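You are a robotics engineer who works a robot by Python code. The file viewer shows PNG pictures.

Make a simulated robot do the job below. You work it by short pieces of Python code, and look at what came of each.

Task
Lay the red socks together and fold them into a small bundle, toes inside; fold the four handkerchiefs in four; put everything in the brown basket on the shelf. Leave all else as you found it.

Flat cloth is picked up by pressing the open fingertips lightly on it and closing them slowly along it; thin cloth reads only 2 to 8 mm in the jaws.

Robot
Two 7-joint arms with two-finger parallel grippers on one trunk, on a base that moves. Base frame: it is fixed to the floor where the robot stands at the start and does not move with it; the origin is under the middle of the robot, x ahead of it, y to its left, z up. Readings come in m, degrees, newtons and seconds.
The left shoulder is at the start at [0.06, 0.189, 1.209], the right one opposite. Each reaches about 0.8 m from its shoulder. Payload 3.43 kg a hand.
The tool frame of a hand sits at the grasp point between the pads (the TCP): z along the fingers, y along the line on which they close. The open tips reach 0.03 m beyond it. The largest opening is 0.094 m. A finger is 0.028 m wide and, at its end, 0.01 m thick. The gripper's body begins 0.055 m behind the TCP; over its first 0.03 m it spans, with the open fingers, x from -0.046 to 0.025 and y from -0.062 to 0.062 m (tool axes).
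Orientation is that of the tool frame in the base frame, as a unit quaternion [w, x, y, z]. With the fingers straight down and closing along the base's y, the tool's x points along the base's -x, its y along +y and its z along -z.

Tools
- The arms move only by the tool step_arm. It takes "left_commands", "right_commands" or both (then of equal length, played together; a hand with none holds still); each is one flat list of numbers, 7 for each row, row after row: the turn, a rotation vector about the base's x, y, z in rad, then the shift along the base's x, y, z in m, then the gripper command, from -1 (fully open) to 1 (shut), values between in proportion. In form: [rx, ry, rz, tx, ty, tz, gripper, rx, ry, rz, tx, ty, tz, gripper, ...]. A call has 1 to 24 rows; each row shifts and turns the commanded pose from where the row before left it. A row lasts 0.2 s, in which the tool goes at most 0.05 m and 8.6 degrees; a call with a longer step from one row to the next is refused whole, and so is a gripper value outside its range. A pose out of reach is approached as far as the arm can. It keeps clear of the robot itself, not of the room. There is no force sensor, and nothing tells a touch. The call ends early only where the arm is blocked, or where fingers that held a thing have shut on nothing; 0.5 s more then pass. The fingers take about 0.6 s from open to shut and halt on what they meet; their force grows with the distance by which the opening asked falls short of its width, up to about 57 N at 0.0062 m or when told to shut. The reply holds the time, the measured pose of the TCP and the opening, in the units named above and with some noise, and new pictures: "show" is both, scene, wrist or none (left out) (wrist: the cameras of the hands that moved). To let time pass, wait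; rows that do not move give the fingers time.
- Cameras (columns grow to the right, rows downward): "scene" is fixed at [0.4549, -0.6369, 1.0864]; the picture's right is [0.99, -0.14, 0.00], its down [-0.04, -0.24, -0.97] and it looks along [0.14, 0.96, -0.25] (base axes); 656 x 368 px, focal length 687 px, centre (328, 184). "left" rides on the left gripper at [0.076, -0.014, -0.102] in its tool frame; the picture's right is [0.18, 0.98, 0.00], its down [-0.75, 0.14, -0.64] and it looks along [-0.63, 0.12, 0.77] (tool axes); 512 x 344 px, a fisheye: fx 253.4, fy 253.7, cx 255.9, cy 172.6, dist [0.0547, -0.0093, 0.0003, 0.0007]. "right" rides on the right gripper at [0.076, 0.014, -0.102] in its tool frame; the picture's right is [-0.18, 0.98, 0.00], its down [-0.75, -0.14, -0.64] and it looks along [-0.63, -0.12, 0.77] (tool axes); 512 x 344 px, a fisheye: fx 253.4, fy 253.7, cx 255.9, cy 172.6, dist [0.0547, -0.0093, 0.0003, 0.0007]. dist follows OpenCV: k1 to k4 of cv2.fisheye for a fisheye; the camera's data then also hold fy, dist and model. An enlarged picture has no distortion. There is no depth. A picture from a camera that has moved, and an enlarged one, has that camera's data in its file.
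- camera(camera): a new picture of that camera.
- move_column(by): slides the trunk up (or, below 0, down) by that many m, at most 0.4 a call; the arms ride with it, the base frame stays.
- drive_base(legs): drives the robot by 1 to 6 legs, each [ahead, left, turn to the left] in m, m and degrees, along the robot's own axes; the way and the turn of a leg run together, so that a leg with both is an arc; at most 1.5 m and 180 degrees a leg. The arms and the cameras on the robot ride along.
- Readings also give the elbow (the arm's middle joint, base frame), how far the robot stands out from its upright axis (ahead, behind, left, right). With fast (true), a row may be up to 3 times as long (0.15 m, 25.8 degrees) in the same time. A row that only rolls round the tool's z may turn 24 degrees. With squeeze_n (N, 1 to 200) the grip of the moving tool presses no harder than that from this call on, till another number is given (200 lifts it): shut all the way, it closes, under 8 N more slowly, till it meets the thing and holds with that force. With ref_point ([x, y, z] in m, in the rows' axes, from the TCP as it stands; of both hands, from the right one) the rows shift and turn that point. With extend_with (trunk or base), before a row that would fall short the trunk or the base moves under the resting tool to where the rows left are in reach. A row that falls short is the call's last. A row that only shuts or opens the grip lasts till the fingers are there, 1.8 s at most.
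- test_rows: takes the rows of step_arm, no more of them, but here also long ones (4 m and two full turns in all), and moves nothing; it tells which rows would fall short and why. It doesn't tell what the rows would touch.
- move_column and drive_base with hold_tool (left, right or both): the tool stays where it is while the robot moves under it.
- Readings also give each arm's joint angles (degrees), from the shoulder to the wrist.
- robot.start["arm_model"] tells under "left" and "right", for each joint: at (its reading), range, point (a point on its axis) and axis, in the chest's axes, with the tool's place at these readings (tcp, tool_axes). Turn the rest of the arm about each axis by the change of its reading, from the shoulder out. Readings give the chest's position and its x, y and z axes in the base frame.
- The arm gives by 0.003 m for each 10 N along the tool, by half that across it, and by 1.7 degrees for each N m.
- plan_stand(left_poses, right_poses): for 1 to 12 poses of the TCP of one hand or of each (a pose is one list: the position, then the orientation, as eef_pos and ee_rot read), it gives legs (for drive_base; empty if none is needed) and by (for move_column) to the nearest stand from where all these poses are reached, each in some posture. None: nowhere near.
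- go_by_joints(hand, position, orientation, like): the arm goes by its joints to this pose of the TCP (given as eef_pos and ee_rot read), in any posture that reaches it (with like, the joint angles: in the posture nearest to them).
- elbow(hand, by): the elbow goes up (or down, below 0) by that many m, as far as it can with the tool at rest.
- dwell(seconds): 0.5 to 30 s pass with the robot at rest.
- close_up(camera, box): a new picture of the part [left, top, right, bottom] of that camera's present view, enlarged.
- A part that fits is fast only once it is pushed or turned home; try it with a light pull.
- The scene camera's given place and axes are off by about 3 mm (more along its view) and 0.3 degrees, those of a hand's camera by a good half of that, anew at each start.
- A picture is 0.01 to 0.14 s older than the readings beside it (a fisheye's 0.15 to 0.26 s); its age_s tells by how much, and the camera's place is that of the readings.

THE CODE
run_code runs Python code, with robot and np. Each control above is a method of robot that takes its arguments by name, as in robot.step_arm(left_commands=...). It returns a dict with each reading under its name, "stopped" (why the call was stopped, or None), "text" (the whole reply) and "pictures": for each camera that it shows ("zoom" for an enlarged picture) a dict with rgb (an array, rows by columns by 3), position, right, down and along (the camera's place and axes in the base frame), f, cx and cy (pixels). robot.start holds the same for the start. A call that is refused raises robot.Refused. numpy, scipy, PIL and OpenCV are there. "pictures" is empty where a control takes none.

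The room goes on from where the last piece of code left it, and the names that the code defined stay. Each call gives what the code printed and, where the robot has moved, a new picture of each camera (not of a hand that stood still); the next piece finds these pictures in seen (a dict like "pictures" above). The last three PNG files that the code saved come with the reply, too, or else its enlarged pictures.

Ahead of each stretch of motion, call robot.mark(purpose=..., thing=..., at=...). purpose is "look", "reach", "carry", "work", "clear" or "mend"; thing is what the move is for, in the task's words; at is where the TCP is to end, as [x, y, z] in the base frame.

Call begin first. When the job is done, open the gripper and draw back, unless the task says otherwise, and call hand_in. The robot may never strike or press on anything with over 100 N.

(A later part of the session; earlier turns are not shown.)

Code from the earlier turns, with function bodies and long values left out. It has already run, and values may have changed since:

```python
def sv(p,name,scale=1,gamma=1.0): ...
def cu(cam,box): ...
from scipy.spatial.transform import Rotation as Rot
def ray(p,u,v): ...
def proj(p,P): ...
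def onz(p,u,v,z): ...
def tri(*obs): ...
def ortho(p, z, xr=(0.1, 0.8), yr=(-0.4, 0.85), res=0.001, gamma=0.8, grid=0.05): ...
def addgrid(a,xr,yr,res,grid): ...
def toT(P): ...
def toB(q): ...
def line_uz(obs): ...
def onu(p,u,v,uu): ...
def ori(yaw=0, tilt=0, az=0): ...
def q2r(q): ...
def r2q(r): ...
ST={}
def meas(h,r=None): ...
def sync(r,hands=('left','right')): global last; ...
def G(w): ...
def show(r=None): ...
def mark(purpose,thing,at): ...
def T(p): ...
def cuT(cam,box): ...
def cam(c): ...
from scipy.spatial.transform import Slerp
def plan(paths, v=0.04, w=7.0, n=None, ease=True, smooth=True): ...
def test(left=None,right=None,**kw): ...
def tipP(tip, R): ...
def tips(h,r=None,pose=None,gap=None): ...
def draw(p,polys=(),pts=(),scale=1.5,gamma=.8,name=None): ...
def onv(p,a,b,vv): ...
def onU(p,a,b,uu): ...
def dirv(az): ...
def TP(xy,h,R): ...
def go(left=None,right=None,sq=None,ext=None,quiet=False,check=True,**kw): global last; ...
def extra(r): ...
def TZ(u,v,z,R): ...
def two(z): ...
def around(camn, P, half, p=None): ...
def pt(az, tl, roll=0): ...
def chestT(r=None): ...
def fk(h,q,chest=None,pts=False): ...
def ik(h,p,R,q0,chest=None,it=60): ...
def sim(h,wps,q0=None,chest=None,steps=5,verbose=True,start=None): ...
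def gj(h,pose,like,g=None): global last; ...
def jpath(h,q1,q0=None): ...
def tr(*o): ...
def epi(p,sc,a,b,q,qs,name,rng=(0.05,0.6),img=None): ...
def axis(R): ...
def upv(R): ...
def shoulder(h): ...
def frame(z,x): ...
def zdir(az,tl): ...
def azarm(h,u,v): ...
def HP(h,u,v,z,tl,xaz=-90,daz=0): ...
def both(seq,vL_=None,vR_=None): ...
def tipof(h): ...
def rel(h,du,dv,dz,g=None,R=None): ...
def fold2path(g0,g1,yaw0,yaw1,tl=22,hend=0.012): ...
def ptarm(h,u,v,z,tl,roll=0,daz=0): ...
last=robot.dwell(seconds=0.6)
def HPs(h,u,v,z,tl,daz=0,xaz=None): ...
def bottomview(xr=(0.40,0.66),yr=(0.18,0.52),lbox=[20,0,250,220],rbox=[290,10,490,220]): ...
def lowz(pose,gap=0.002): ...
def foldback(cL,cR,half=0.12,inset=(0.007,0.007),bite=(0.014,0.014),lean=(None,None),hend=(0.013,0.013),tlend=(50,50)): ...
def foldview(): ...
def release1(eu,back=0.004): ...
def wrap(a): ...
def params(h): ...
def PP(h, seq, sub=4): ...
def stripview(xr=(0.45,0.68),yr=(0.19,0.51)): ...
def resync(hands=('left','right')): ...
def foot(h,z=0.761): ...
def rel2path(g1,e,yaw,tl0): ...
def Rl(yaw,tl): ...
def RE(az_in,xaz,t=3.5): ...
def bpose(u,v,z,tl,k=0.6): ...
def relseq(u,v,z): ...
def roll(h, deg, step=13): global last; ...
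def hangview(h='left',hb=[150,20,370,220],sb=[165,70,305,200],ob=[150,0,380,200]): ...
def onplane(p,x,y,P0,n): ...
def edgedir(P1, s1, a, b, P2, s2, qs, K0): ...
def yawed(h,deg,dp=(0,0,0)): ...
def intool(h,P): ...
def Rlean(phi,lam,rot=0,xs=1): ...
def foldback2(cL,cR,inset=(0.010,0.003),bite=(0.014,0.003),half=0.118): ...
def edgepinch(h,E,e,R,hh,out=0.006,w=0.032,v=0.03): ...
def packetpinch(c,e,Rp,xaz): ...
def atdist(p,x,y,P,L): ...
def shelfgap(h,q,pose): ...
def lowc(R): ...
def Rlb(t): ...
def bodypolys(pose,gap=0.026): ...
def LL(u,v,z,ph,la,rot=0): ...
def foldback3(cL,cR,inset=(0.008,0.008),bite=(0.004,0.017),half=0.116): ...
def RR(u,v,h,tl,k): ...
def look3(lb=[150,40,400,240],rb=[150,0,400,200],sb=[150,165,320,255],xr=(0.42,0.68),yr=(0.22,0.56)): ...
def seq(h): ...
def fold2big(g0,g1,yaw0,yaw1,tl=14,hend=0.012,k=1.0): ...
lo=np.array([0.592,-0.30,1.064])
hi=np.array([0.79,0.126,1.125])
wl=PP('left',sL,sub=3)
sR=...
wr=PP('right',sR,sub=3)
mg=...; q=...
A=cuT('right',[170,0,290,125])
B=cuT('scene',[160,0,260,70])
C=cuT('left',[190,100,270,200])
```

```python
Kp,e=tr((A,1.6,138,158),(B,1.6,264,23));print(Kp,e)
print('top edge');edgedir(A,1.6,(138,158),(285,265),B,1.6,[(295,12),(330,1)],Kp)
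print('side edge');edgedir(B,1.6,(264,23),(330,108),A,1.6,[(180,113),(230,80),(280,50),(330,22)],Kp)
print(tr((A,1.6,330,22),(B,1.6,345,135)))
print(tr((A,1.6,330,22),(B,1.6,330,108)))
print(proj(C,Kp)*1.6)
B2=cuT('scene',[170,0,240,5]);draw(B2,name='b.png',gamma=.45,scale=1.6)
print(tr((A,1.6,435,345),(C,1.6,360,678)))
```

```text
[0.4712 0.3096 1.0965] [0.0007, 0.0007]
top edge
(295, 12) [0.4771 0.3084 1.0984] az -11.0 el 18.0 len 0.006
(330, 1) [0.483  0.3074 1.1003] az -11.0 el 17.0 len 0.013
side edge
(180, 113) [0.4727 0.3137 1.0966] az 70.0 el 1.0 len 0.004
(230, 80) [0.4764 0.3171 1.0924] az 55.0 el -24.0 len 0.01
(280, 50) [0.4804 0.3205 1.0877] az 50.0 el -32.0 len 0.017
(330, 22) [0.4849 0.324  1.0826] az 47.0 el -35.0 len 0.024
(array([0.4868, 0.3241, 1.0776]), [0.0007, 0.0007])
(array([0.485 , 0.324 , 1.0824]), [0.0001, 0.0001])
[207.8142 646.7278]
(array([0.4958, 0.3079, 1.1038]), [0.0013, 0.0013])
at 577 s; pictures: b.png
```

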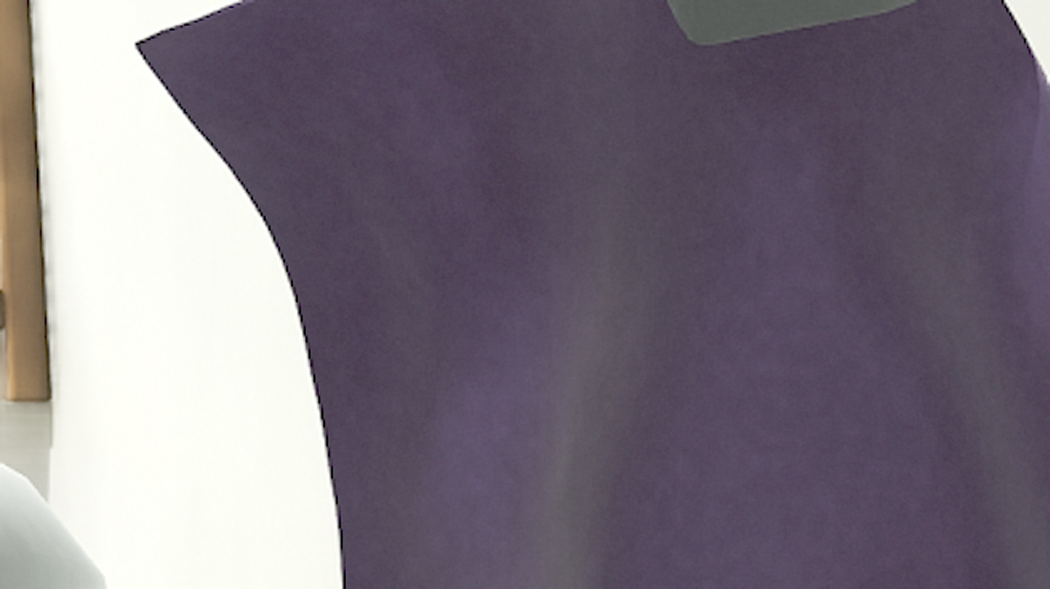

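```python
Z=Rot.from_rotvec([0,0,np.radians(-45)]);tR=tipof('right')
Kq=tR+Z.apply(Kp-tR);tv=Z.apply(zdir(-8,107));sv_=Z.apply(zdir(48,57));n_=np.cross(tv,sv_);n_/=np.linalg.norm(n_)
bz=tv*1.15+sv_;bz/=np.linalg.norm(bz);xv=np.cross(n_,bz);xv*=np.sign(xv@sv_)
Rm=frame(bz,xv);print(Kq,bz,xv,n_)
pre=Kq-0.035*bz
wl=[(tipP(tipof('left')*.5+pre*.5+[-0.01,0.01,0],Slerp([0,1],Rot.concatenate([ST['left'][1],Rm]))(.5)),Slerp([0,1],Rot.concatenate([ST['left'][1],Rm]))(.5),G(.03)),(tipP(pre,Rm),Rm,G(.024))]
wr=[yawed('right',-24),yawed('right',-45)]
sim('left',wl+[(tipP(Kq+0.02*bz,Rm),Rm)]);sim('right',wr)
pg=(tipP(Kq+0.02*bz,Rm),Rm)
def cloud(pose,gap,cy):
    p,R=pose[:2];pts=[[x,y,z] for x in np.linspace(-.046,.025,4) for y in np.linspace(-.062,.062,5) for z in(-.055,-.085,-.12)]
    pts+=[[x,y,z] for x in(-.014,.014) for y in(-gap/2-.012,gap/2+.012) for z in np.linspace(-.05,.03,5)]
    pts+=[[.076+a,cy+b,-.102+c] for a in(-.02,.025) for b in(-.02,.02) for c in(-.03,.01)]
    return p+R.apply(np.array(pts))
from scipy.spatial.distance import cdist
print('hand gap',cdist(cloud(pg,.024,-.014),cloud(wr[-1],.002,.014)).min())
t=test(left=wl,right=wr,v=0.02,w=5)
```

```text
[0.52   0.3381 1.0965] [ 0.8674 -0.4827 -0.1206] [ 0.265   0.6533 -0.7092] [0.4211 0.5832 0.6946]
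left [0.433 0.416 1.069] q [  8.  13.  54. 128. -46. -83. -35.] err 0.0000 wrist [0.284 0.544 1.129] elb [0.317 0.549 1.399]
left [0.464 0.369 1.104] q [-18.  10.  57. 124. -11. -94. -46.] err 0.0000 wrist [0.286 0.468 1.129] elb [0.301 0.463 1.401]
left [0.511 0.343 1.098] q [-21.  15.  52. 115.  -8. -86. -45.] err 0.0002 wrist [0.333 0.442 1.123] elb [0.314 0.449 1.394]
right [0.519 0.266 1.128] q [-23.   3.  32.  99. -23.  28. 119.] err 0.0000 wrist [0.443 0.276 1.318] elb [0.242 0.192 1.482]
right [0.52  0.27  1.128] q [-27.   6.  33.  93. -29.  39. 146.] err 0.0000 wrist [0.452 0.306 1.318] elb [0.251 0.207 1.473]
hand gap 0.026121976649808032
N 11 every row is in reach
at 577 s; pictures: scene
```

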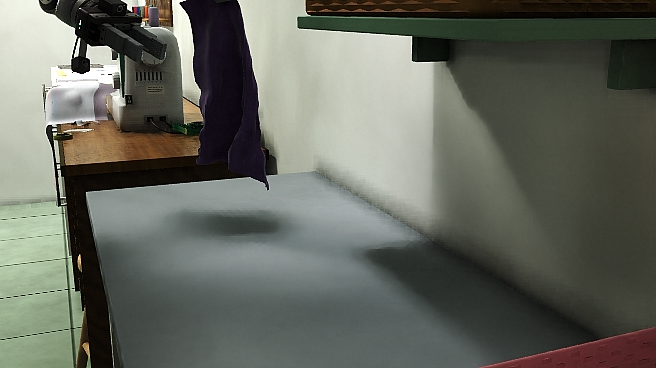

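```python
R0r=ST['right'][1];print(params('right'))
def cand(yaw,dt=0,shift=(0,0,0)):
    Z=Rot.from_rotvec([0,0,np.radians(yaw)])
    ax=np.cross(axis(R0r),[0,0,-1.]);ax/=np.linalg.norm(ax)
    Z=Z*Rot.from_rotvec(ax*np.radians(dt))
    t=tR+shift;Kq=t+Z.apply(Kp-tR);tv=Z.apply(zdir(-8,107));s=Z.apply(zdir(48,57));n_=np.cross(tv,s);n_/=np.linalg.norm(n_)
    bz=tv*1.15+s;bz/=np.linalg.norm(bz);xv=np.cross(n_,bz);xv*=np.sign(xv@s);Rm=frame(bz,xv)
    pr=(tipP(t,Z*R0r),Z*R0r);pg=(tipP(Kq+0.02*bz,Rm),Rm)
    D=cdist(cloud(pg,.024,-.014),cloud(pr,.002,.014));i,j=np.unravel_index(D.argmin(),D.shape)
    return Kq,Rm,pr,pg,D.min(),i,j
for yaw,dt in [(-45,0),(-45,12),(-45,20),(-35,12),(-55,15)]:
    Kq,Rm,pr,pg,g,i,j=cand(yaw,dt);print(yaw,dt,Kq.round(3),axis(Rm).round(2),round(g,3),i,j,sim('left',[pg],verbose=False)[1].round(),sim('right',[pr],verbose=False,steps=10)[1].round())
```

```text
[np.float64(0.5299999999999999), np.float64(0.265), np.float64(1.1), np.float64(21.999999999999947), np.float64(127.99999999999997), np.float64(0.25826238016657044), 1.0]
-45 0 [0.52  0.338 1.096] [ 0.87 -0.48 -0.12] 0.026 64 74 [-21.  16.  52. 115.  -8. -86. -45.] [-27.   6.  33.  93. -29.  39. 146.]
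-45 12 [0.52  0.338 1.106] [ 0.83 -0.46 -0.32] 0.026 64 74 [-21.   8.  44. 121.  -9. -65. -43.] [-21.  14.  24.  90. -10.  46. 126.]
-45 20 [0.521 0.337 1.111] [ 0.78 -0.44 -0.45] 0.026 64 74 [-21.   4.  39. 122.  -9. -49. -41.] [-18.  19.  21.  86.  -2.  53. 117.]
-35 12 [0.508 0.335 1.106] [ 0.89 -0.31 -0.32] 0.026 64 74 [-32.   8.  44. 124.  13. -66. -45.] [-20.  13.  24.  92.  -9.  44. 115.]
-55 15 [0.533 0.338 1.108] [ 0.72 -0.59 -0.37] 0.026 64 74 [-12.   9.  41. 118. -30. -57. -38.] [-20.  16.  23.  88.  -8.  50. 133.]
at 577 s; pictures: none, as the robot has not moved
```

```python
Kq,Rm,pr,pg,g,i,j=cand(-45,10);bz=axis(Rm)
cl,cr=cloud(pg,.024,-.014),cloud(pr,.002,.014);print('body-camera',cdist(cl[:60],cr[80:]).min(),'body-body',cdist(cl[:60],cr[:60]).min())
assert cdist(cl[:60],cr[80:]).min()>0.025
pre=Kq-0.04*bz;Rh=Slerp([0,1],Rot.concatenate([ST['left'][1],Rm]))(.55)
wl=[(tipP(tipof('left')*.6+pre*.4+[-0.008,0.01,0],Rh),Rh,G(.03)),(tipP(pre,Rm),Rm,G(.024))]
Rr=Slerp([0,1],Rot.concatenate([R0r,pr[1]]))(.7)
wr=[(tipP(tR,Rr),Rr),pr]
mark('reach','purple handkerchief, first corner',pg[0])
go(left=wl,right=wr,v=0.02,w=5)
robot.dwell(seconds=1.0)
A=cuT('right',[160,0,300,125]);B=cuT('scene',[160,0,280,70]);C=cuT('left',[190,40,330,190])
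draw(A,name='a.png',gamma=.4,scale=1.6,pts=[Kq]);draw(B,name='b.png',gamma=.45,scale=1.6,pts=[Kq]);draw(C,name='c.png',gamma=.4,scale=1.6,pts=[Kq])
```

```text
body-camera 0.0315366040914985 body-body 0.03275625672068534
left T [0.4634 0.3707 1.125 ] err [1.9 0.  0.6] rot err 0.1 gap 0.023 J [-17.9, -0.3, 47.0, 133.0, -11.1, -72.8, -44.3] elb [0.257 0.477 1.456]
right T [0.5247 0.2679 1.1322] err [ 0.2 -0.1  2.9] rot err 0.2 gap 0.0018 J [-22.0, 11.8, 25.4, 91.1, -12.9, 44.7, 128.7] elb [0.269 0.2   1.474]
t 580.8 stopped None chest [0.0658 0.3319 1.2126]
at 582 s; pictures: scene, right, left, a.png, b.png, c.png
```

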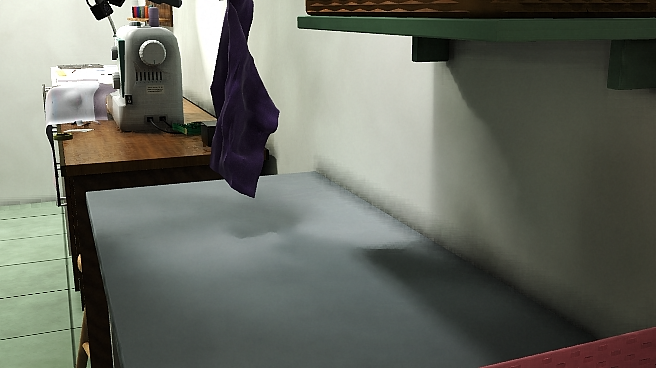

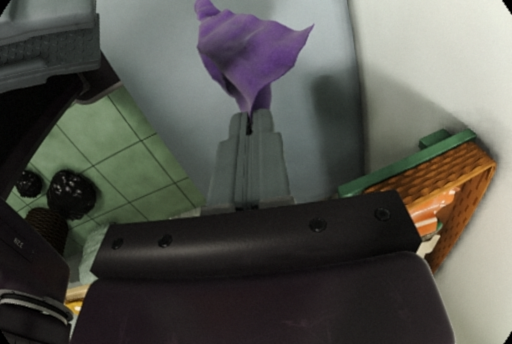

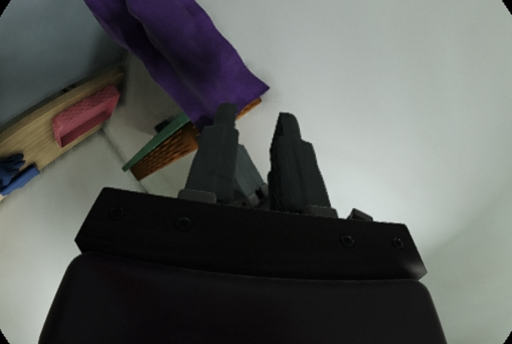

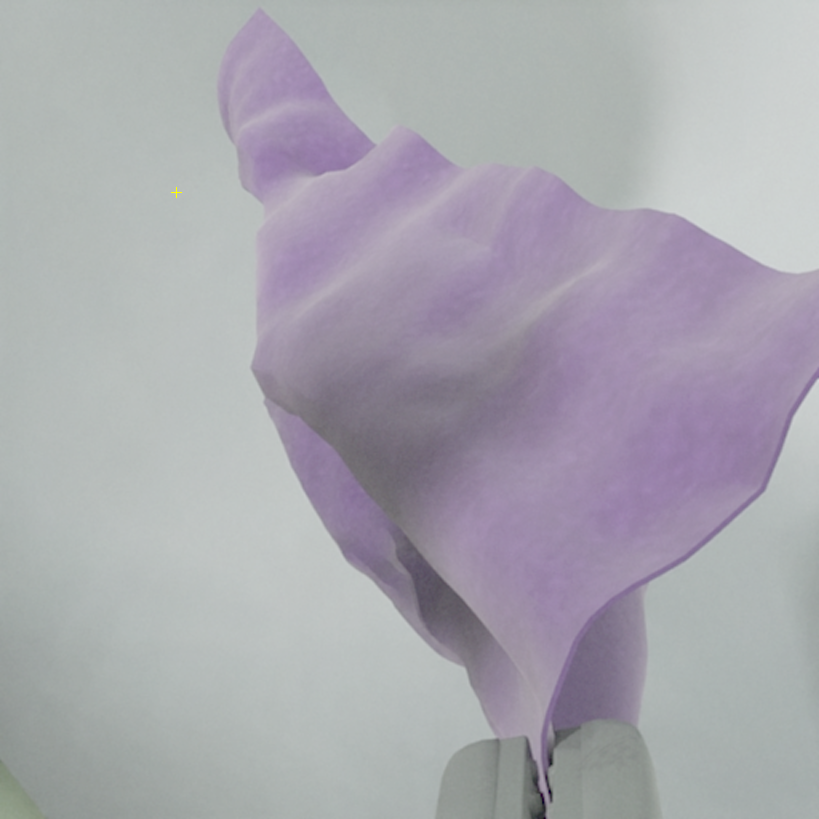

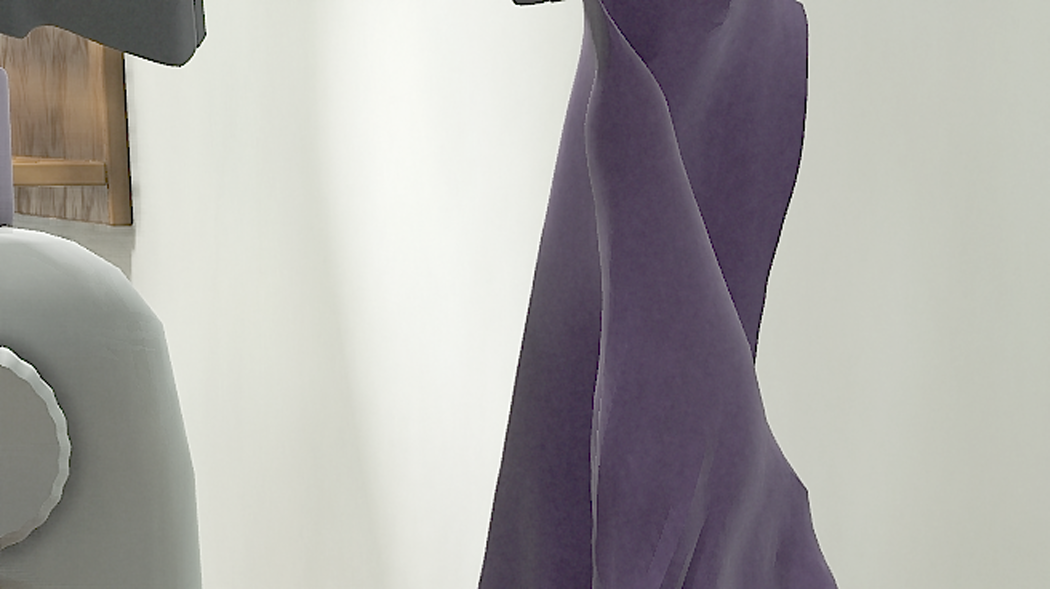

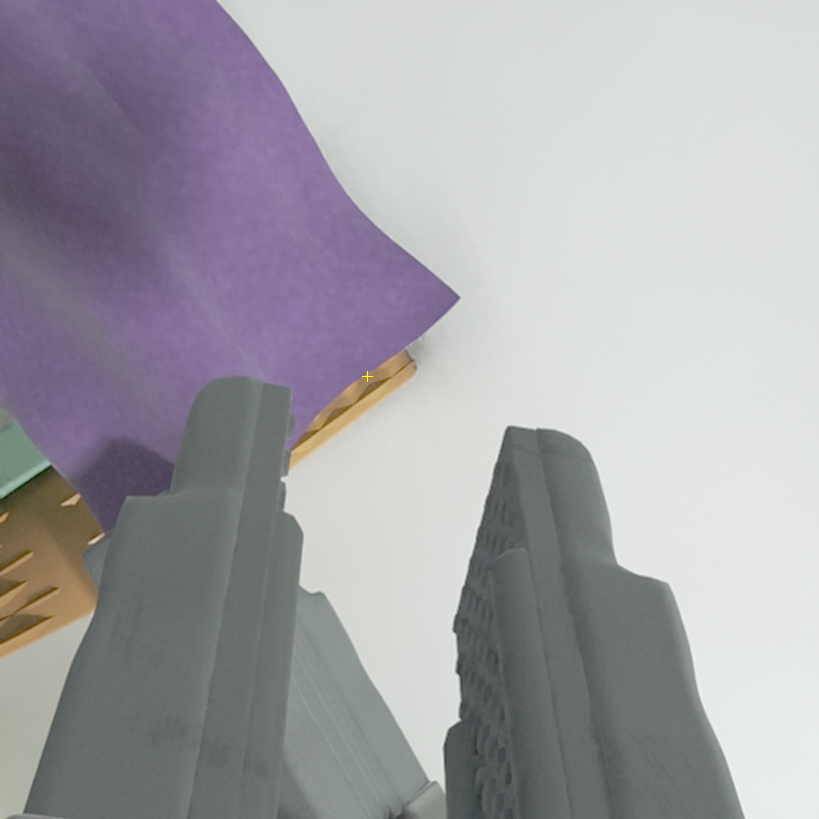

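```python
robot.dwell(seconds=2.0)
A=cuT('right',[180,0,340,130]);B=cuT('scene',[190,0,310,210]);C=cuT('left',[130,0,330,190])
draw(A,name='a.png',gamma=.4,scale=1.6,pts=[Kq]);draw(B,name='b.png',gamma=.45,scale=1.6,pts=[Kq]);draw(C,name='c.png',gamma=.4,scale=1.6,pts=[Kq])
```

```text
at 584 s; pictures: scene, a.png, b.png, c.png
```

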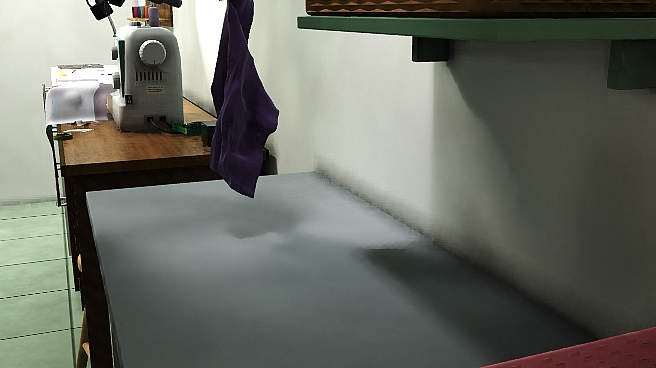

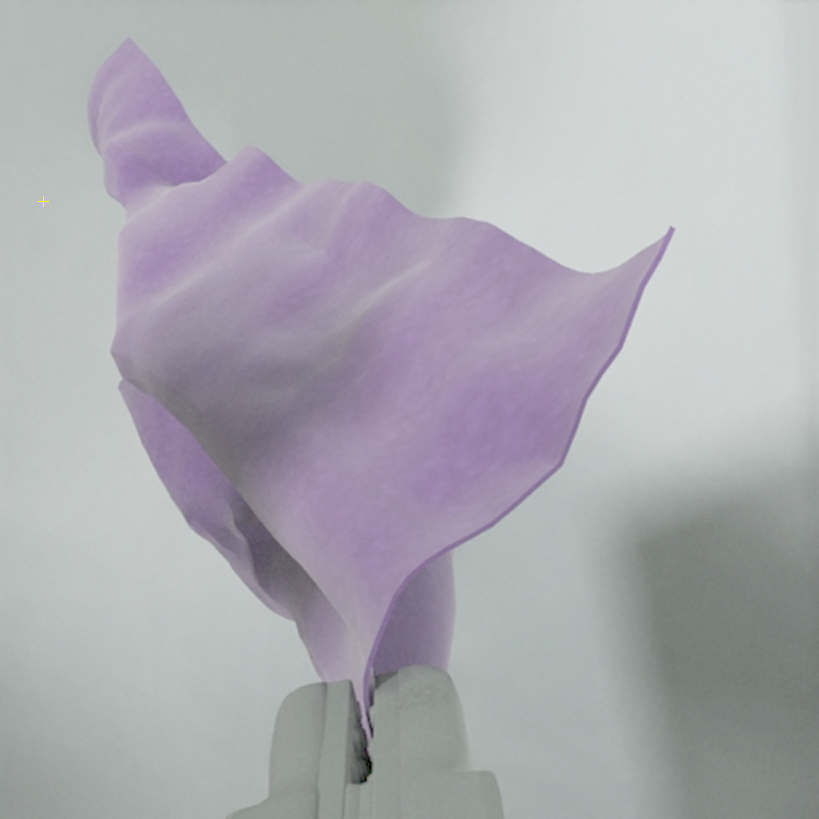

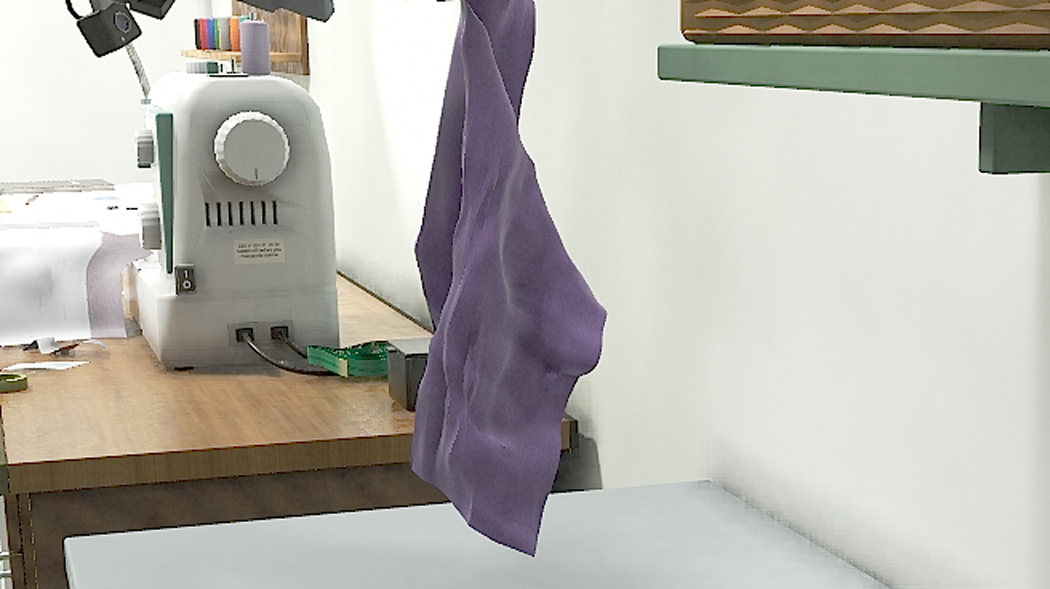

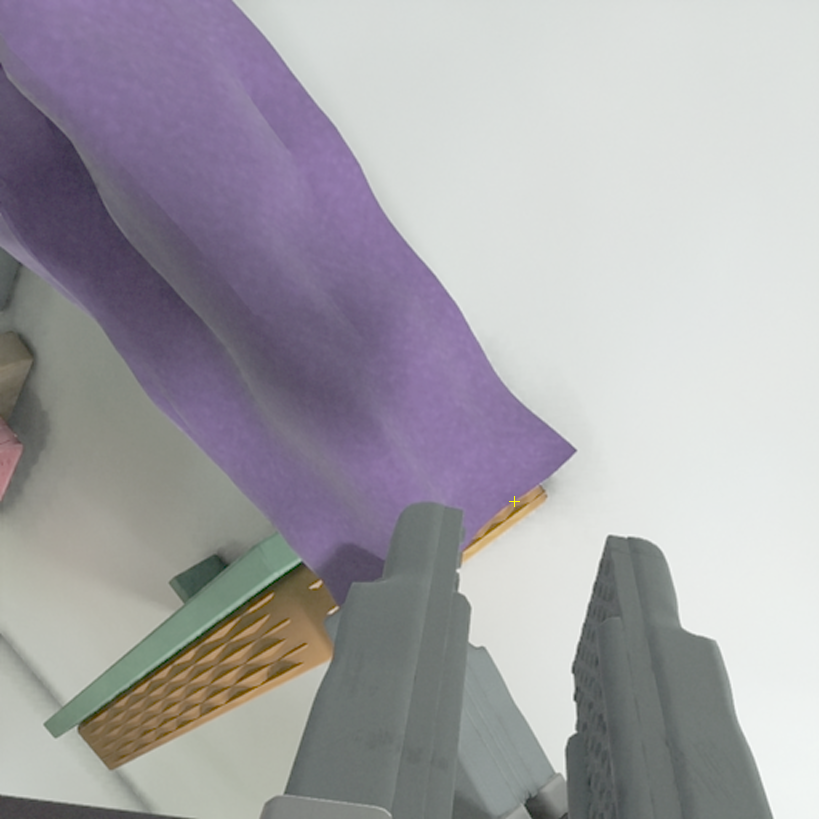

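```python
Kp,e=tr((A,1.6,674,228),(C,1.6,577,451));print(Kp,e)
print('top edge');edgedir(A,1.6,(674,228),(585,400),C,1.6,[(555,470),(530,487),(500,512),(470,540)],Kp)
print('side edge');edgedir(C,1.6,(577,451),(510,392),A,1.6,[(650,248),(620,265),(590,273)],Kp)
print('side edge2');edgedir(C,1.6,(510,392),(455,302),A,1.6,[(590,273),(540,255),(490,222)],Kp)
print(params('right'))
```

```text
[0.5784 0.3141 1.1049] [0.0002, 0.0002]
top edge
(555, 470) [0.5724 0.3086 1.1059] az -138.0 el 7.0 len 0.008
(530, 487) [0.5666 0.3027 1.106 ] az -136.0 el 4.0 len 0.016
(500, 512) [0.5587 0.2954 1.1072] az -136.0 el 5.0 len 0.027
(470, 540) [0.5502 0.2879 1.1091] az -137.0 el 6.0 len 0.039
side edge
(650, 248) [0.5779 0.3116 1.0988] az -100.0 el -67.0 len 0.007
(620, 265) [0.5771 0.3087 1.0905] az -104.0 el -69.0 len 0.015
(590, 273) [0.5754 0.3073 1.084 ] az -114.0 el -70.0 len 0.022
side edge2
(590, 273) [0.5848 0.298  1.053 ] az -68.0 el -72.0 len 0.055
(540, 255) [0.5726 0.3085 1.0735] az -136.0 el -76.0 len 0.032
(490, 222) [0.5827 0.2986 1.0061] az -75.0 el -81.0 len 0.1
[np.float64(0.5299999999999999), np.float64(0.265), np.float64(1.1), np.float64(11.999999999999988), np.float64(81.99282581482038), np.float64(-44.788584664922865), 1.0]
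at 584 s; pictures: none, as the robot has not moved
```

```python
R0r=ST['right'][1];tR=tipof('right');tv0=zdir(-136,95);s0=zdir(-104,21)
def cand2(yaw):
    Z=Rot.from_rotvec([0,0,np.radians(yaw)])
    Kq=tR+Z.apply(Kp-tR);tv=Z.apply(tv0);s=Z.apply(s0);n_=np.cross(tv,s);n_/=np.linalg.norm(n_)
    bz=tv*1.45+s;bz/=np.linalg.norm(bz);xv=np.cross(n_,bz);xv*=np.sign(xv@s);Rm=frame(bz,xv)
    pr=(tipP(tR,Z*R0r),Z*R0r);pg=(tipP(Kq+0.021*bz,Rm),Rm)
    cl,cr=cloud(pg,.024,-.014),cloud(pr,.002,.014)
    return Kq,Rm,pr,pg,cdist(cl[:60],cr[80:]).min(),cdist(cl[:60],cr[:60]).min(),cdist(cl,cr).min()
for yaw in (45,60,75,90):
    Kq,Rm,pr,pg,*g=cand2(yaw);print(yaw,Kq.round(3),axis(Rm).round(2),np.round(g,3),sim('left',[pg],verbose=False,steps=10)[1].round(),sim('right',[pr],verbose=False,steps=10)[1].round())
```

```text
45 [0.53  0.334 1.105] [ 0.08 -0.91 -0.42] [0.056 0.058 0.034] [  1.  33.  19. 101. -98. -66.  18.] [-17.  10.  26.  95.   0.  38.  70.]
60 [0.512 0.331 1.105] [ 0.31 -0.85 -0.42] [0.056 0.058 0.034] [ -1.  22.  26. 113. -78. -60.   8.] [-15.  10.  26.  94.   6.  38.  49.]
75 [0.495 0.324 1.105] [ 0.52 -0.74 -0.42] [0.056 0.058 0.034] [ -8.  13.  33. 123. -51. -58.  -3.] [-13.  11.  25.  93.  10.  41.  29.]
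90 [0.481 0.313 1.105] [ 0.7  -0.58 -0.42] [0.056 0.058 0.034] [-22.   6.  39. 128. -19. -58. -10.] [-12.  13.  25.  91.  13.  44.  11.]
at 584 s; pictures: none, as the robot has not moved
```

```python
Kq,Rm,pr,pg,*g=cand2(60);bz=axis(Rm);pre=Kq-0.04*bz
sl=Slerp([0,1],Rot.concatenate([ST['left'][1],Rm]));sr=Slerp([0,1],Rot.concatenate([R0r,pr[1]]))
t0=tipof('left')
wl=[(tipP(t0+(pre-t0)*a+np.array([-0.004,0.008,0])*np.sin(np.pi*a),sl(a)),sl(a),G(.024)) for a in(.33,.66,1.)]
wr=[(tipP(tR,sr(a)),sr(a)) for a in(.33,.66,1.)]
mark('reach','purple handkerchief, first corner',pg[0])
go(left=wl,right=wr,n=[5,4.5,5.5])
robot.dwell(seconds=1.5)
A=cuT('right',[180,0,340,130]);B=cuT('scene',[160,0,280,70]);C=cuT('left',[190,40,330,190])
draw(A,name='a.png',gamma=.4,scale=1.6,pts=[Kq]);draw(B,name='b.png',gamma=.45,scale=1.6,pts=[Kq]);draw(C,name='c.png',gamma=.4,scale=1.6,pts=[Kq])
```

```text
left T [0.4909 0.391  1.1349] err [ 1.2 -0.2  0.8] rot err 0.1 gap 0.023 J [8.8, 17.3, 23.3, 119.2, -88.0, -63.1, 9.8] elb [0.3   0.546 1.463]
right T [0.5245 0.2617 1.1326] err [-0.2  0.   3.3] rot err 0.2 gap 0.0018 J [-15.0, 9.3, 25.7, 94.7, 5.7, 39.0, 49.3] elb [0.265 0.18  1.48 ]
t 587.5 stopped None chest [0.0662 0.3321 1.2127]
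at 589 s; pictures: scene, right, left, a.png, b.png, c.png
```

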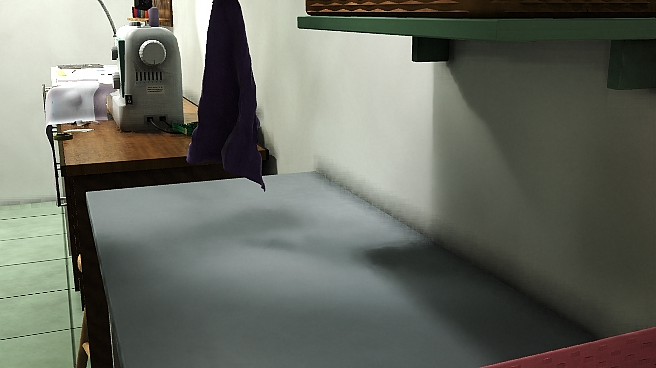

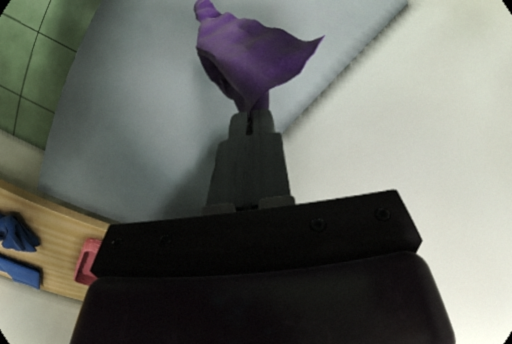

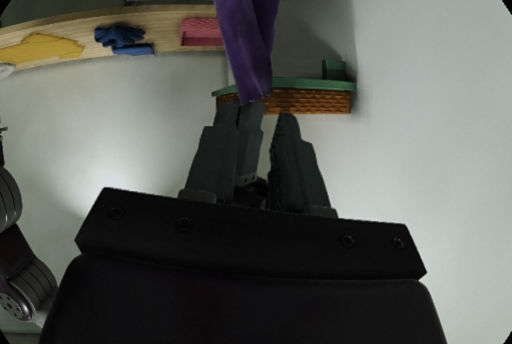

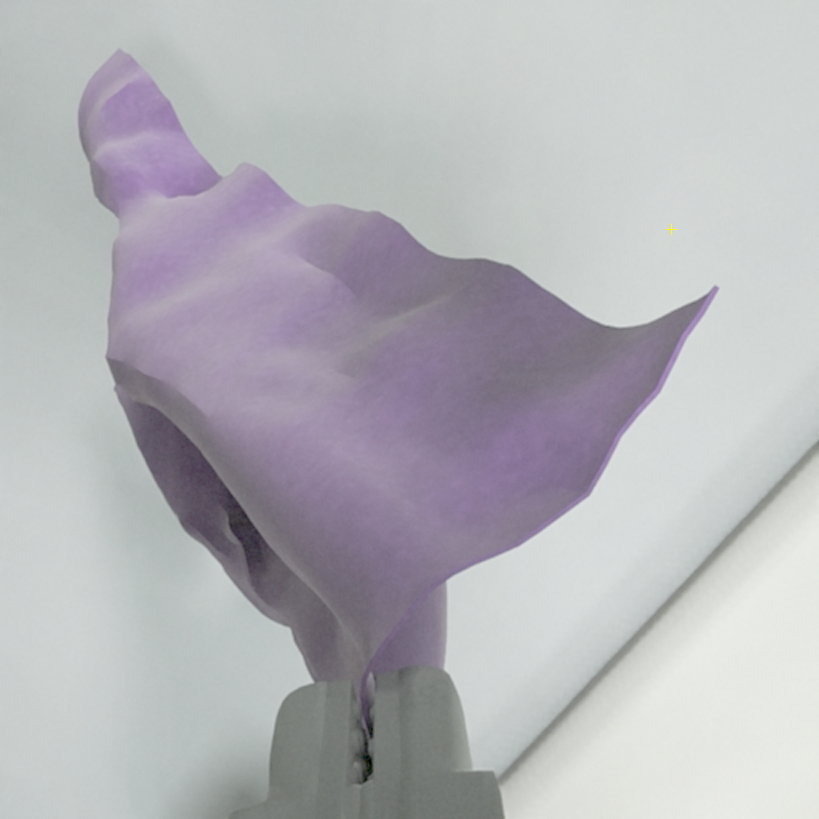

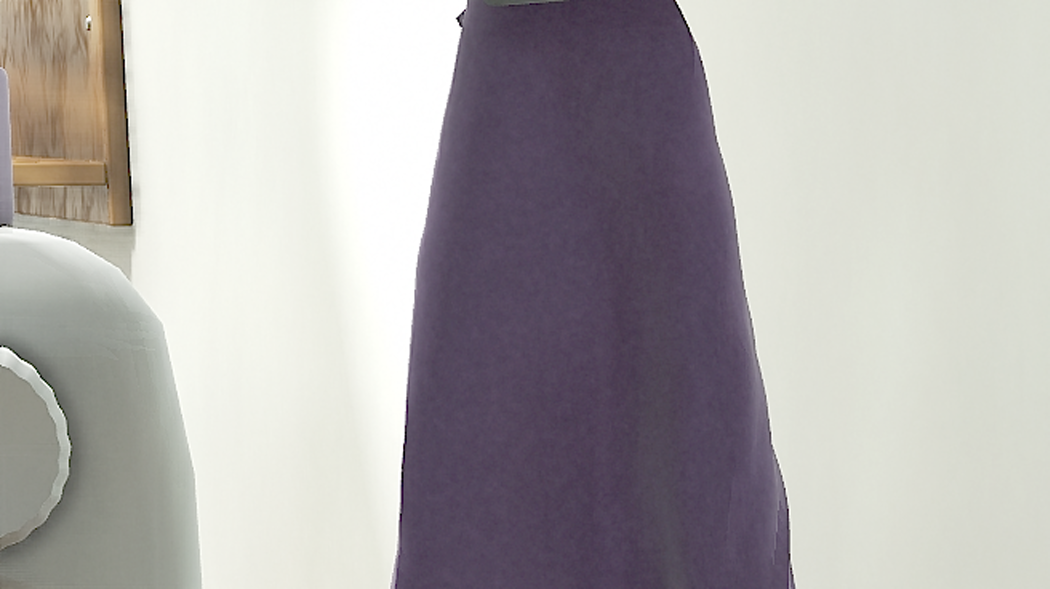

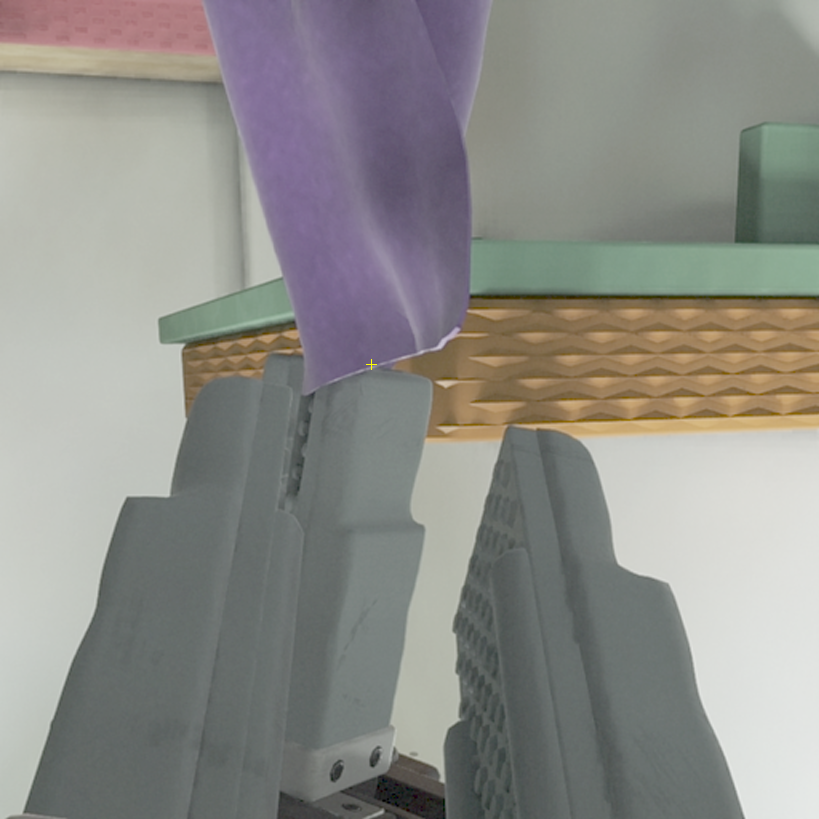

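```python
K1,e=tr((A,1.6,718,288),(C,1.6,460,327));print(K1,e,intool('left',K1))
for a,c_ in [((660,387),(440,345)),((620,432),(425,350)),((640,325),(468,290)),((600,325),(470,230))]:
    X,e=tr((A,1.6,*a),(C,1.6,*c_));print(X,e,intool('left',X))
import time;time.sleep(0.4)
C2=cuT('left',[190,40,330,190]);draw(C2,name='c.png',gamma=.4,scale=1.6,pts=[K1])
```

```text
[0.524  0.3329 1.0995] [0.0011, 0.0011] [0.0071 0.0097 0.0447]
[0.5255 0.3217 1.1016] [0.001, 0.001] [0.0002 0.0087 0.0539]
[0.5253 0.3153 1.1021] [0.0012, 0.0012] [-0.0032  0.007   0.0591]
[0.5255 0.3263 1.0929] [0.0038, 0.0038] [0.01   0.0082 0.0536]
[0.5262 0.3242 1.0841] [0.0045, 0.0045] [0.0169 0.0066 0.0592]
at 589 s; pictures: c.png
```

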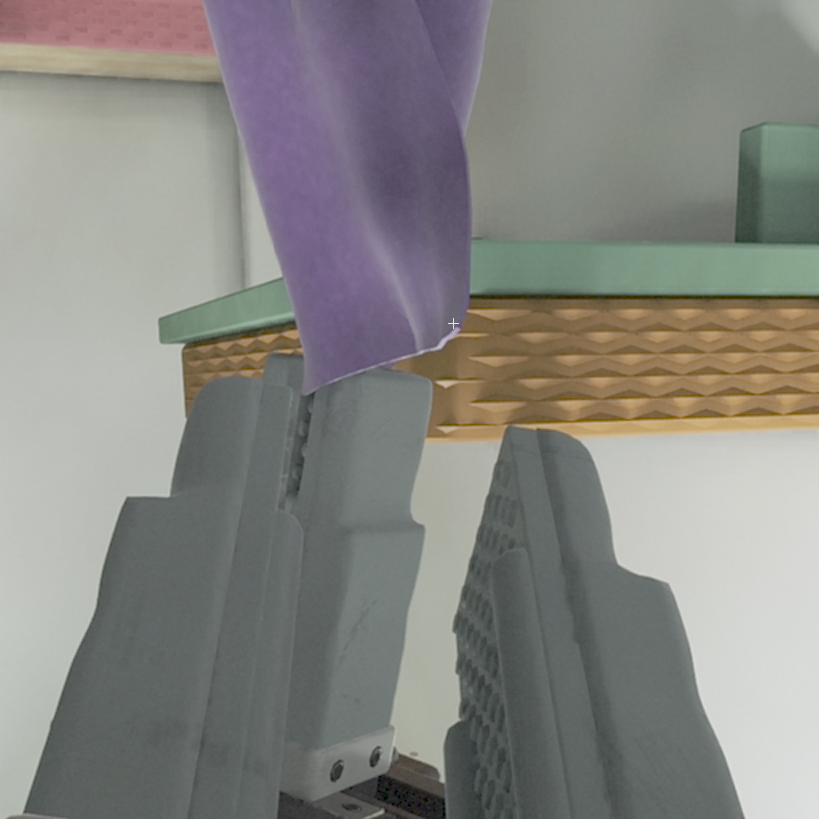

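```python
t0=tipof('left');o=Rm.apply([0.009,0.0095,0])
wl=[(tipP(t0+o+0.028*bz,Rm),Rm,G(.022)),(tipP(t0+o+0.064*bz,Rm),Rm,G(.022))]
print(cdist(cloud(wl[-1],.022,-.014),cloud(ST['right'],.002,.014)).min())
mark('reach','purple handkerchief, first corner',wl[-1][0])
go(left=wl,v=[0.016,0.013])
A=cuT('right',[220,0,400,130]);C=cuT('left',[190,40,330,190])
draw(A,name='a.png',gamma=.4,scale=1.6);draw(C,name='c.png',gamma=.4,scale=1.6,pts=[K1])
```

```text
0.030333527423874986
left T [0.521  0.3428 1.1016] err [ 1.6 -0.3  0.3] rot err 0.3 gap 0.023 J [-0.3, 25.0, 24.8, 111.7, -78.3, -60.4, 7.4] elb [0.335 0.518 1.433]
right T [0.5244 0.2615 1.1326] err [-0.3 -0.2  3.3] rot err 0.3 gap 0.0018 J [-15.0, 9.3, 25.7, 94.7, 5.6, 39.0, 49.4] elb [0.264 0.18  1.48 ]
t 590.6 stopped None chest [0.0664 0.3319 1.2126]
at 591 s; pictures: scene, left, a.png, c.png
```

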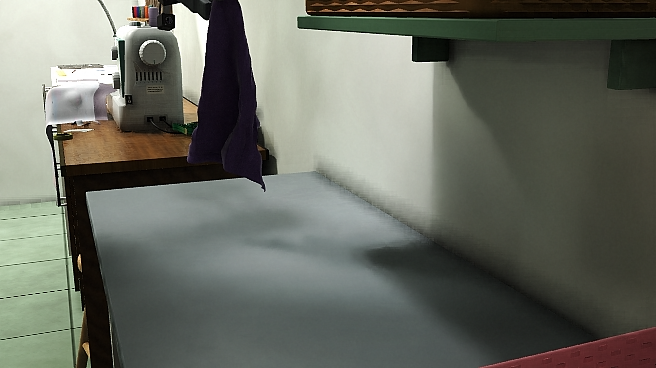

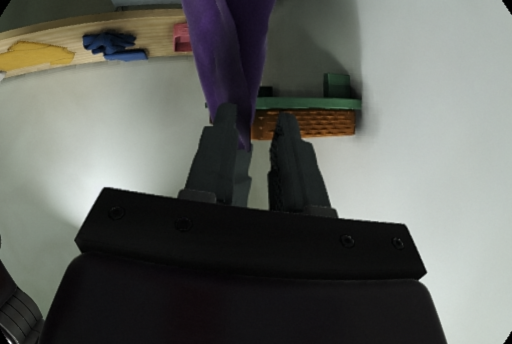

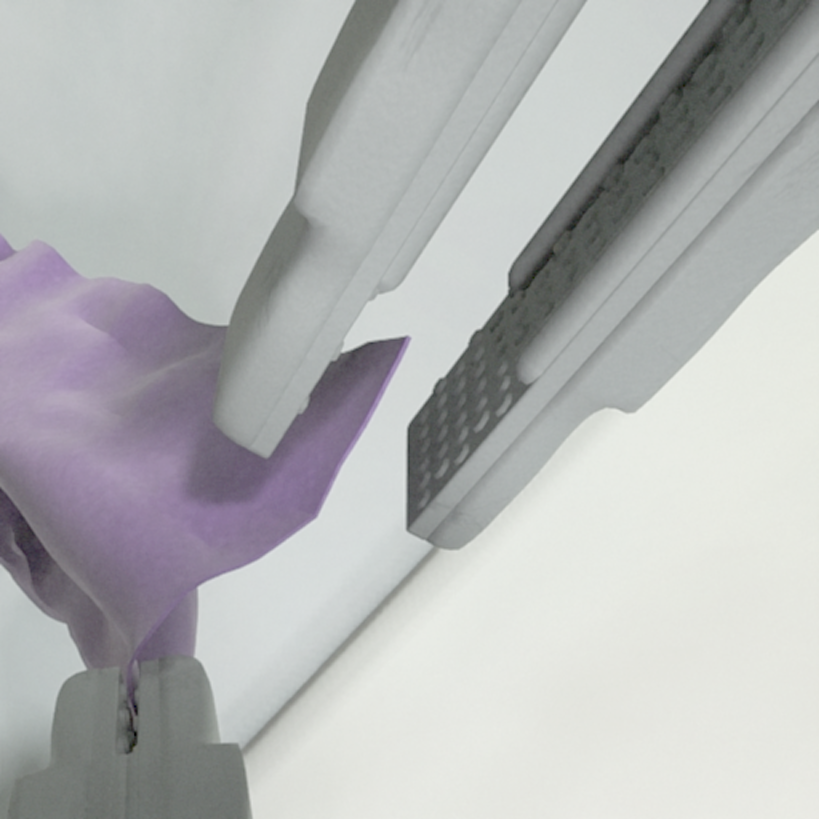

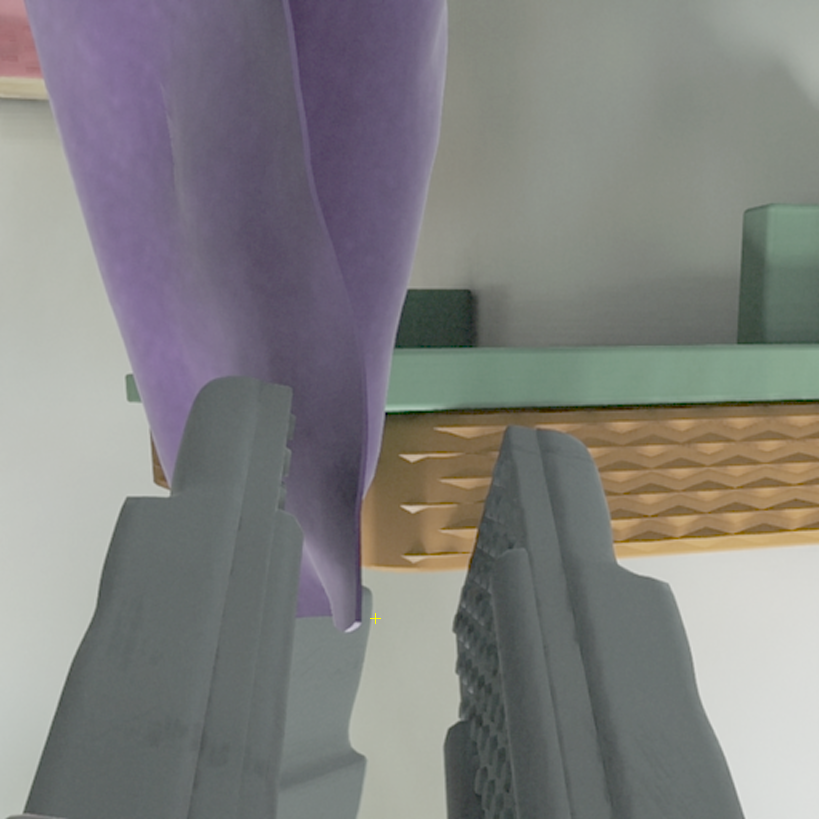

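```python
mark('work','purple handkerchief, grip first corner',ST['left'][0])
go(left=[(None,None,1),(None,None,1)],n=[2,2],ease=False,quiet=True);print(last['left_finger_gap'],params('left'),params('right'))
assert last['left_finger_gap']>0.001
sR=[(0.526,0.255,1.118,13,143,8,G(.016)),(0.49,0.19,1.085,26,165,0,G(.025)),(0.455,0.17,0.98,46,208,8,G(.035)),(0.445,0.222,0.895,66,233,36,G(.045))]
pl=params('left')
sL=[(pl[0],pl[1]+0.003,pl[2],pl[3],pl[4],pl[5]),(0.532,0.34,1.095,62,pl[4]+12,pl[5]+8),(0.534,0.365,1.10,58,145,-16),(0.535,0.38,1.10,55,165,0)]
wl=PP('left',sL,sub=3);wr=PP('right',sR,sub=3)
sim('left',wl);sim('right',wr)
print([round(cdist(cloud(a,.002,-.014),cloud(b,.03,.014)).min(),3) for a,b in zip(wl,wr)])
t=test(left=wl,right=wr,v=0.035,w=6)
```

```text
0.0018 [np.float64(0.5287483770197413), np.float64(0.31751114023405813), np.float64(1.0887404929247726), np.float64(65.34565757277998), np.float64(104.99133875990576), np.float64(-43.134877008696435), 1.0] [np.float64(0.5299999999999999), np.float64(0.265), np.float64(1.1), np.float64(11.999999999999957), np.float64(141.99282581482035), np.float64(15.189516808940084), 1.0]
left [0.519 0.343 1.101] q [ -0.  25.  25. 112. -79. -60.   8.] err 0.0000 wrist [0.455 0.518 1.187] elb [0.336 0.519 1.432]
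left [0.519 0.345 1.101] q [ -0.  25.  25. 112. -79. -60.   7.] err 0.0000 wrist [0.454 0.519 1.187] elb [0.336 0.52  1.432]
left [0.519 0.346 1.101] q [  0.  25.  25. 112. -79. -60.   7.] err 0.0000 wrist [0.454 0.52  1.187] elb [0.336 0.52  1.433]
left [0.519 0.35  1.103] q [  0.  24.  25. 113. -77. -59.   7.] err 0.0000 wrist [0.449 0.521 1.19 ] elb [0.332 0.521 1.436]
left [0.519 0.356 1.106] q [  0.  21.  25. 115. -73. -57.   8.] err 0.0000 wrist [0.438 0.521 1.198] elb [0.322 0.52  1.445]
left [0.518 0.363 1.109] q [ -0.  19.  26. 118. -68. -54.  10.] err 0.0001 wrist [0.425 0.518 1.205] elb [0.311 0.519 1.453]
left [0.517 0.369 1.112] q [ -2.  15.  26. 122. -60. -51.  12.] err 0.0001 wrist [0.408 0.511 1.212] elb [0.298 0.515 1.462]
left [0.515 0.375 1.114] q [ -4.  12.  27. 125. -48. -48.  13.] err 0.0002 wrist [0.389 0.499 1.219] elb [0.283 0.507 1.47 ]
left [0.514 0.38  1.116] q [ -8.   9.  28. 128. -35. -45.  14.] err 0.0002 wrist [0.374 0.484 1.224] elb [0.27  0.499 1.476]
left [0.513 0.384 1.116] q [-12.   7.  29. 129. -23. -42.  13.] err 0.0001 wrist [0.365 0.471 1.228] elb [0.261 0.492 1.48 ]
left [0.512 0.386 1.117] q [-15.   5.  29. 129. -12. -40.  10.] err 0.0001 wrist [0.358 0.456 1.232] elb [0.253 0.485 1.482]
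left [0.512 0.388 1.117] q [-19.   5.  29. 130.  -0. -38.   7.] err 0.0001 wrist [0.353 0.442 1.235] elb [0.248 0.478 1.484]
right [0.524 0.261 1.14 ] q [-15.   9.  25.  94.   5.  40.  50.] err 0.0000 wrist [0.487 0.239 1.341] elb [0.261 0.179 1.482]
right [0.522 0.257 1.146] q [-15.   8.  25.  95.   4.  40.  50.] err 0.0000 wrist [0.483 0.237 1.346] elb [0.256 0.177 1.485]
right [0.52  0.252 1.147] q [-15.   7.  25.  96.   3.  39.  50.] err 0.0000 wrist [0.478 0.234 1.347] elb [0.251 0.175 1.487]
right [0.511 0.235 1.142] q [-13.   3.  28. 101.   3.  33.  45.] err 0.0001 wrist [0.459 0.218 1.34 ] elb [0.238 0.168 1.491]
right [0.494 0.208 1.129] q [-10.  -4.  32. 109.   2.  23.  35.] err 0.0002 wrist [0.424 0.194 1.321] elb [0.217 0.158 1.495]
right [0.477 0.188 1.112] q [ -8.  -9.  37. 116.  -0.  10.  25.] err 0.0002 wrist [0.388 0.177 1.296] elb [0.202 0.153 1.495]
right [0.461 0.178 1.083] q [ -6. -15.  48. 120. -11.  -5.  20.] err 0.0004 wrist [0.353 0.165 1.256] elb [0.199 0.15  1.481]
right [0.445 0.17  1.041] q [ -2. -18.  63. 119. -11. -24.  -2.] err 0.0000 wrist [0.318 0.149 1.2  ] elb [0.212 0.146 1.451]
right [0.434 0.165 1.001] q [  3. -15.  77. 115. -17. -42. -20.] err 0.0000 wrist [0.29  0.133 1.143] elb [0.238 0.136 1.411]
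right [0.428 0.169 0.968] q [ 11.  -8.  88. 105. -30. -56. -30.] err 0.0000 wrist [0.275 0.112 1.092] elb [0.261 0.115 1.364]
right [0.425 0.181 0.936] q [ 21.   5.  93.  89. -51. -64. -32.] err 0.0000 wrist [0.278 0.084 1.041] elb [0.28  0.084 1.314]
right [0.427 0.201 0.907] q [ 25.  25.  87.  74. -72. -68. -15.] err 0.0000 wrist [0.307 0.058 0.991] elb [0.306 0.058 1.263]
[np.float64(0.025), np.float64(0.032), np.float64(0.038), np.float64(0.05), np.float64(0.082), np.float64(0.103), np.float64(0.12), np.float64(0.132), np.float64(0.155), np.float64(0.188), np.float64(0.209), np.float64(0.213)]
N 23 every row is in reach
at 597 s; pictures: scene, left
```

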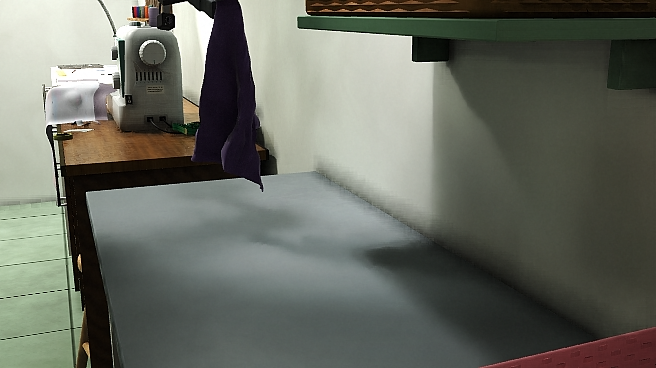

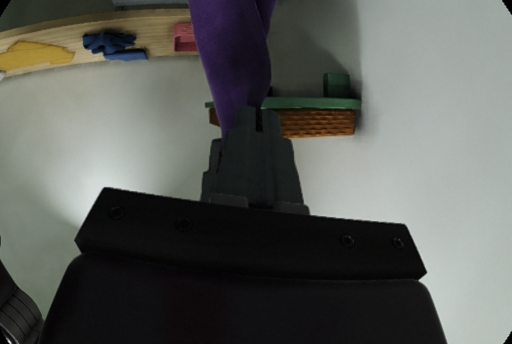

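```python
mark('clear','purple handkerchief, edge',wr[2][0])
go(right=[(None,None,G(.014))],n=[1],ease=False,quiet=True);print(last['right_finger_gap'])
wl=PP('left',sL,sub=3);wr=PP('right',sR,sub=3)
mark('reach','purple handkerchief, second corner',wr[-1][0])
go(left=wl,right=wr,v=0.033,w=6)
robot.dwell(seconds=2.0)
C=cuT('left',[110,0,400,10]);B=cuT('scene',[160,0,320,210]);A=cuT('right',[150,0,380,200])
draw(C,name='a.png',gamma=.42,scale=1.6);draw(B,name='b.png',gamma=.45,scale=1.6);draw(A,name='c.png',gamma=.42,scale=1.6)
```

```text
0.0138
left T [0.5126 0.3877 1.1179] err [ 0.9 -0.2  0.7] rot err 0.4 gap 0.0018 J [-19.0, 4.8, 29.6, 129.4, 1.0, -38.8, 6.1] elb [0.249 0.477 1.486]
right T [0.428  0.2007 0.9103] err [ 0.7 -0.3  3.1] rot err 0.3 gap 0.0457 J [24.7, 31.4, 78.1, 82.0, -70.2, -69.4, -19.3] elb [0.324 0.05  1.267]
t 602.9 stopped None chest [0.0657 0.331  1.2165]
at 605 s; pictures: scene, right, left, a.png, b.png, c.png
```

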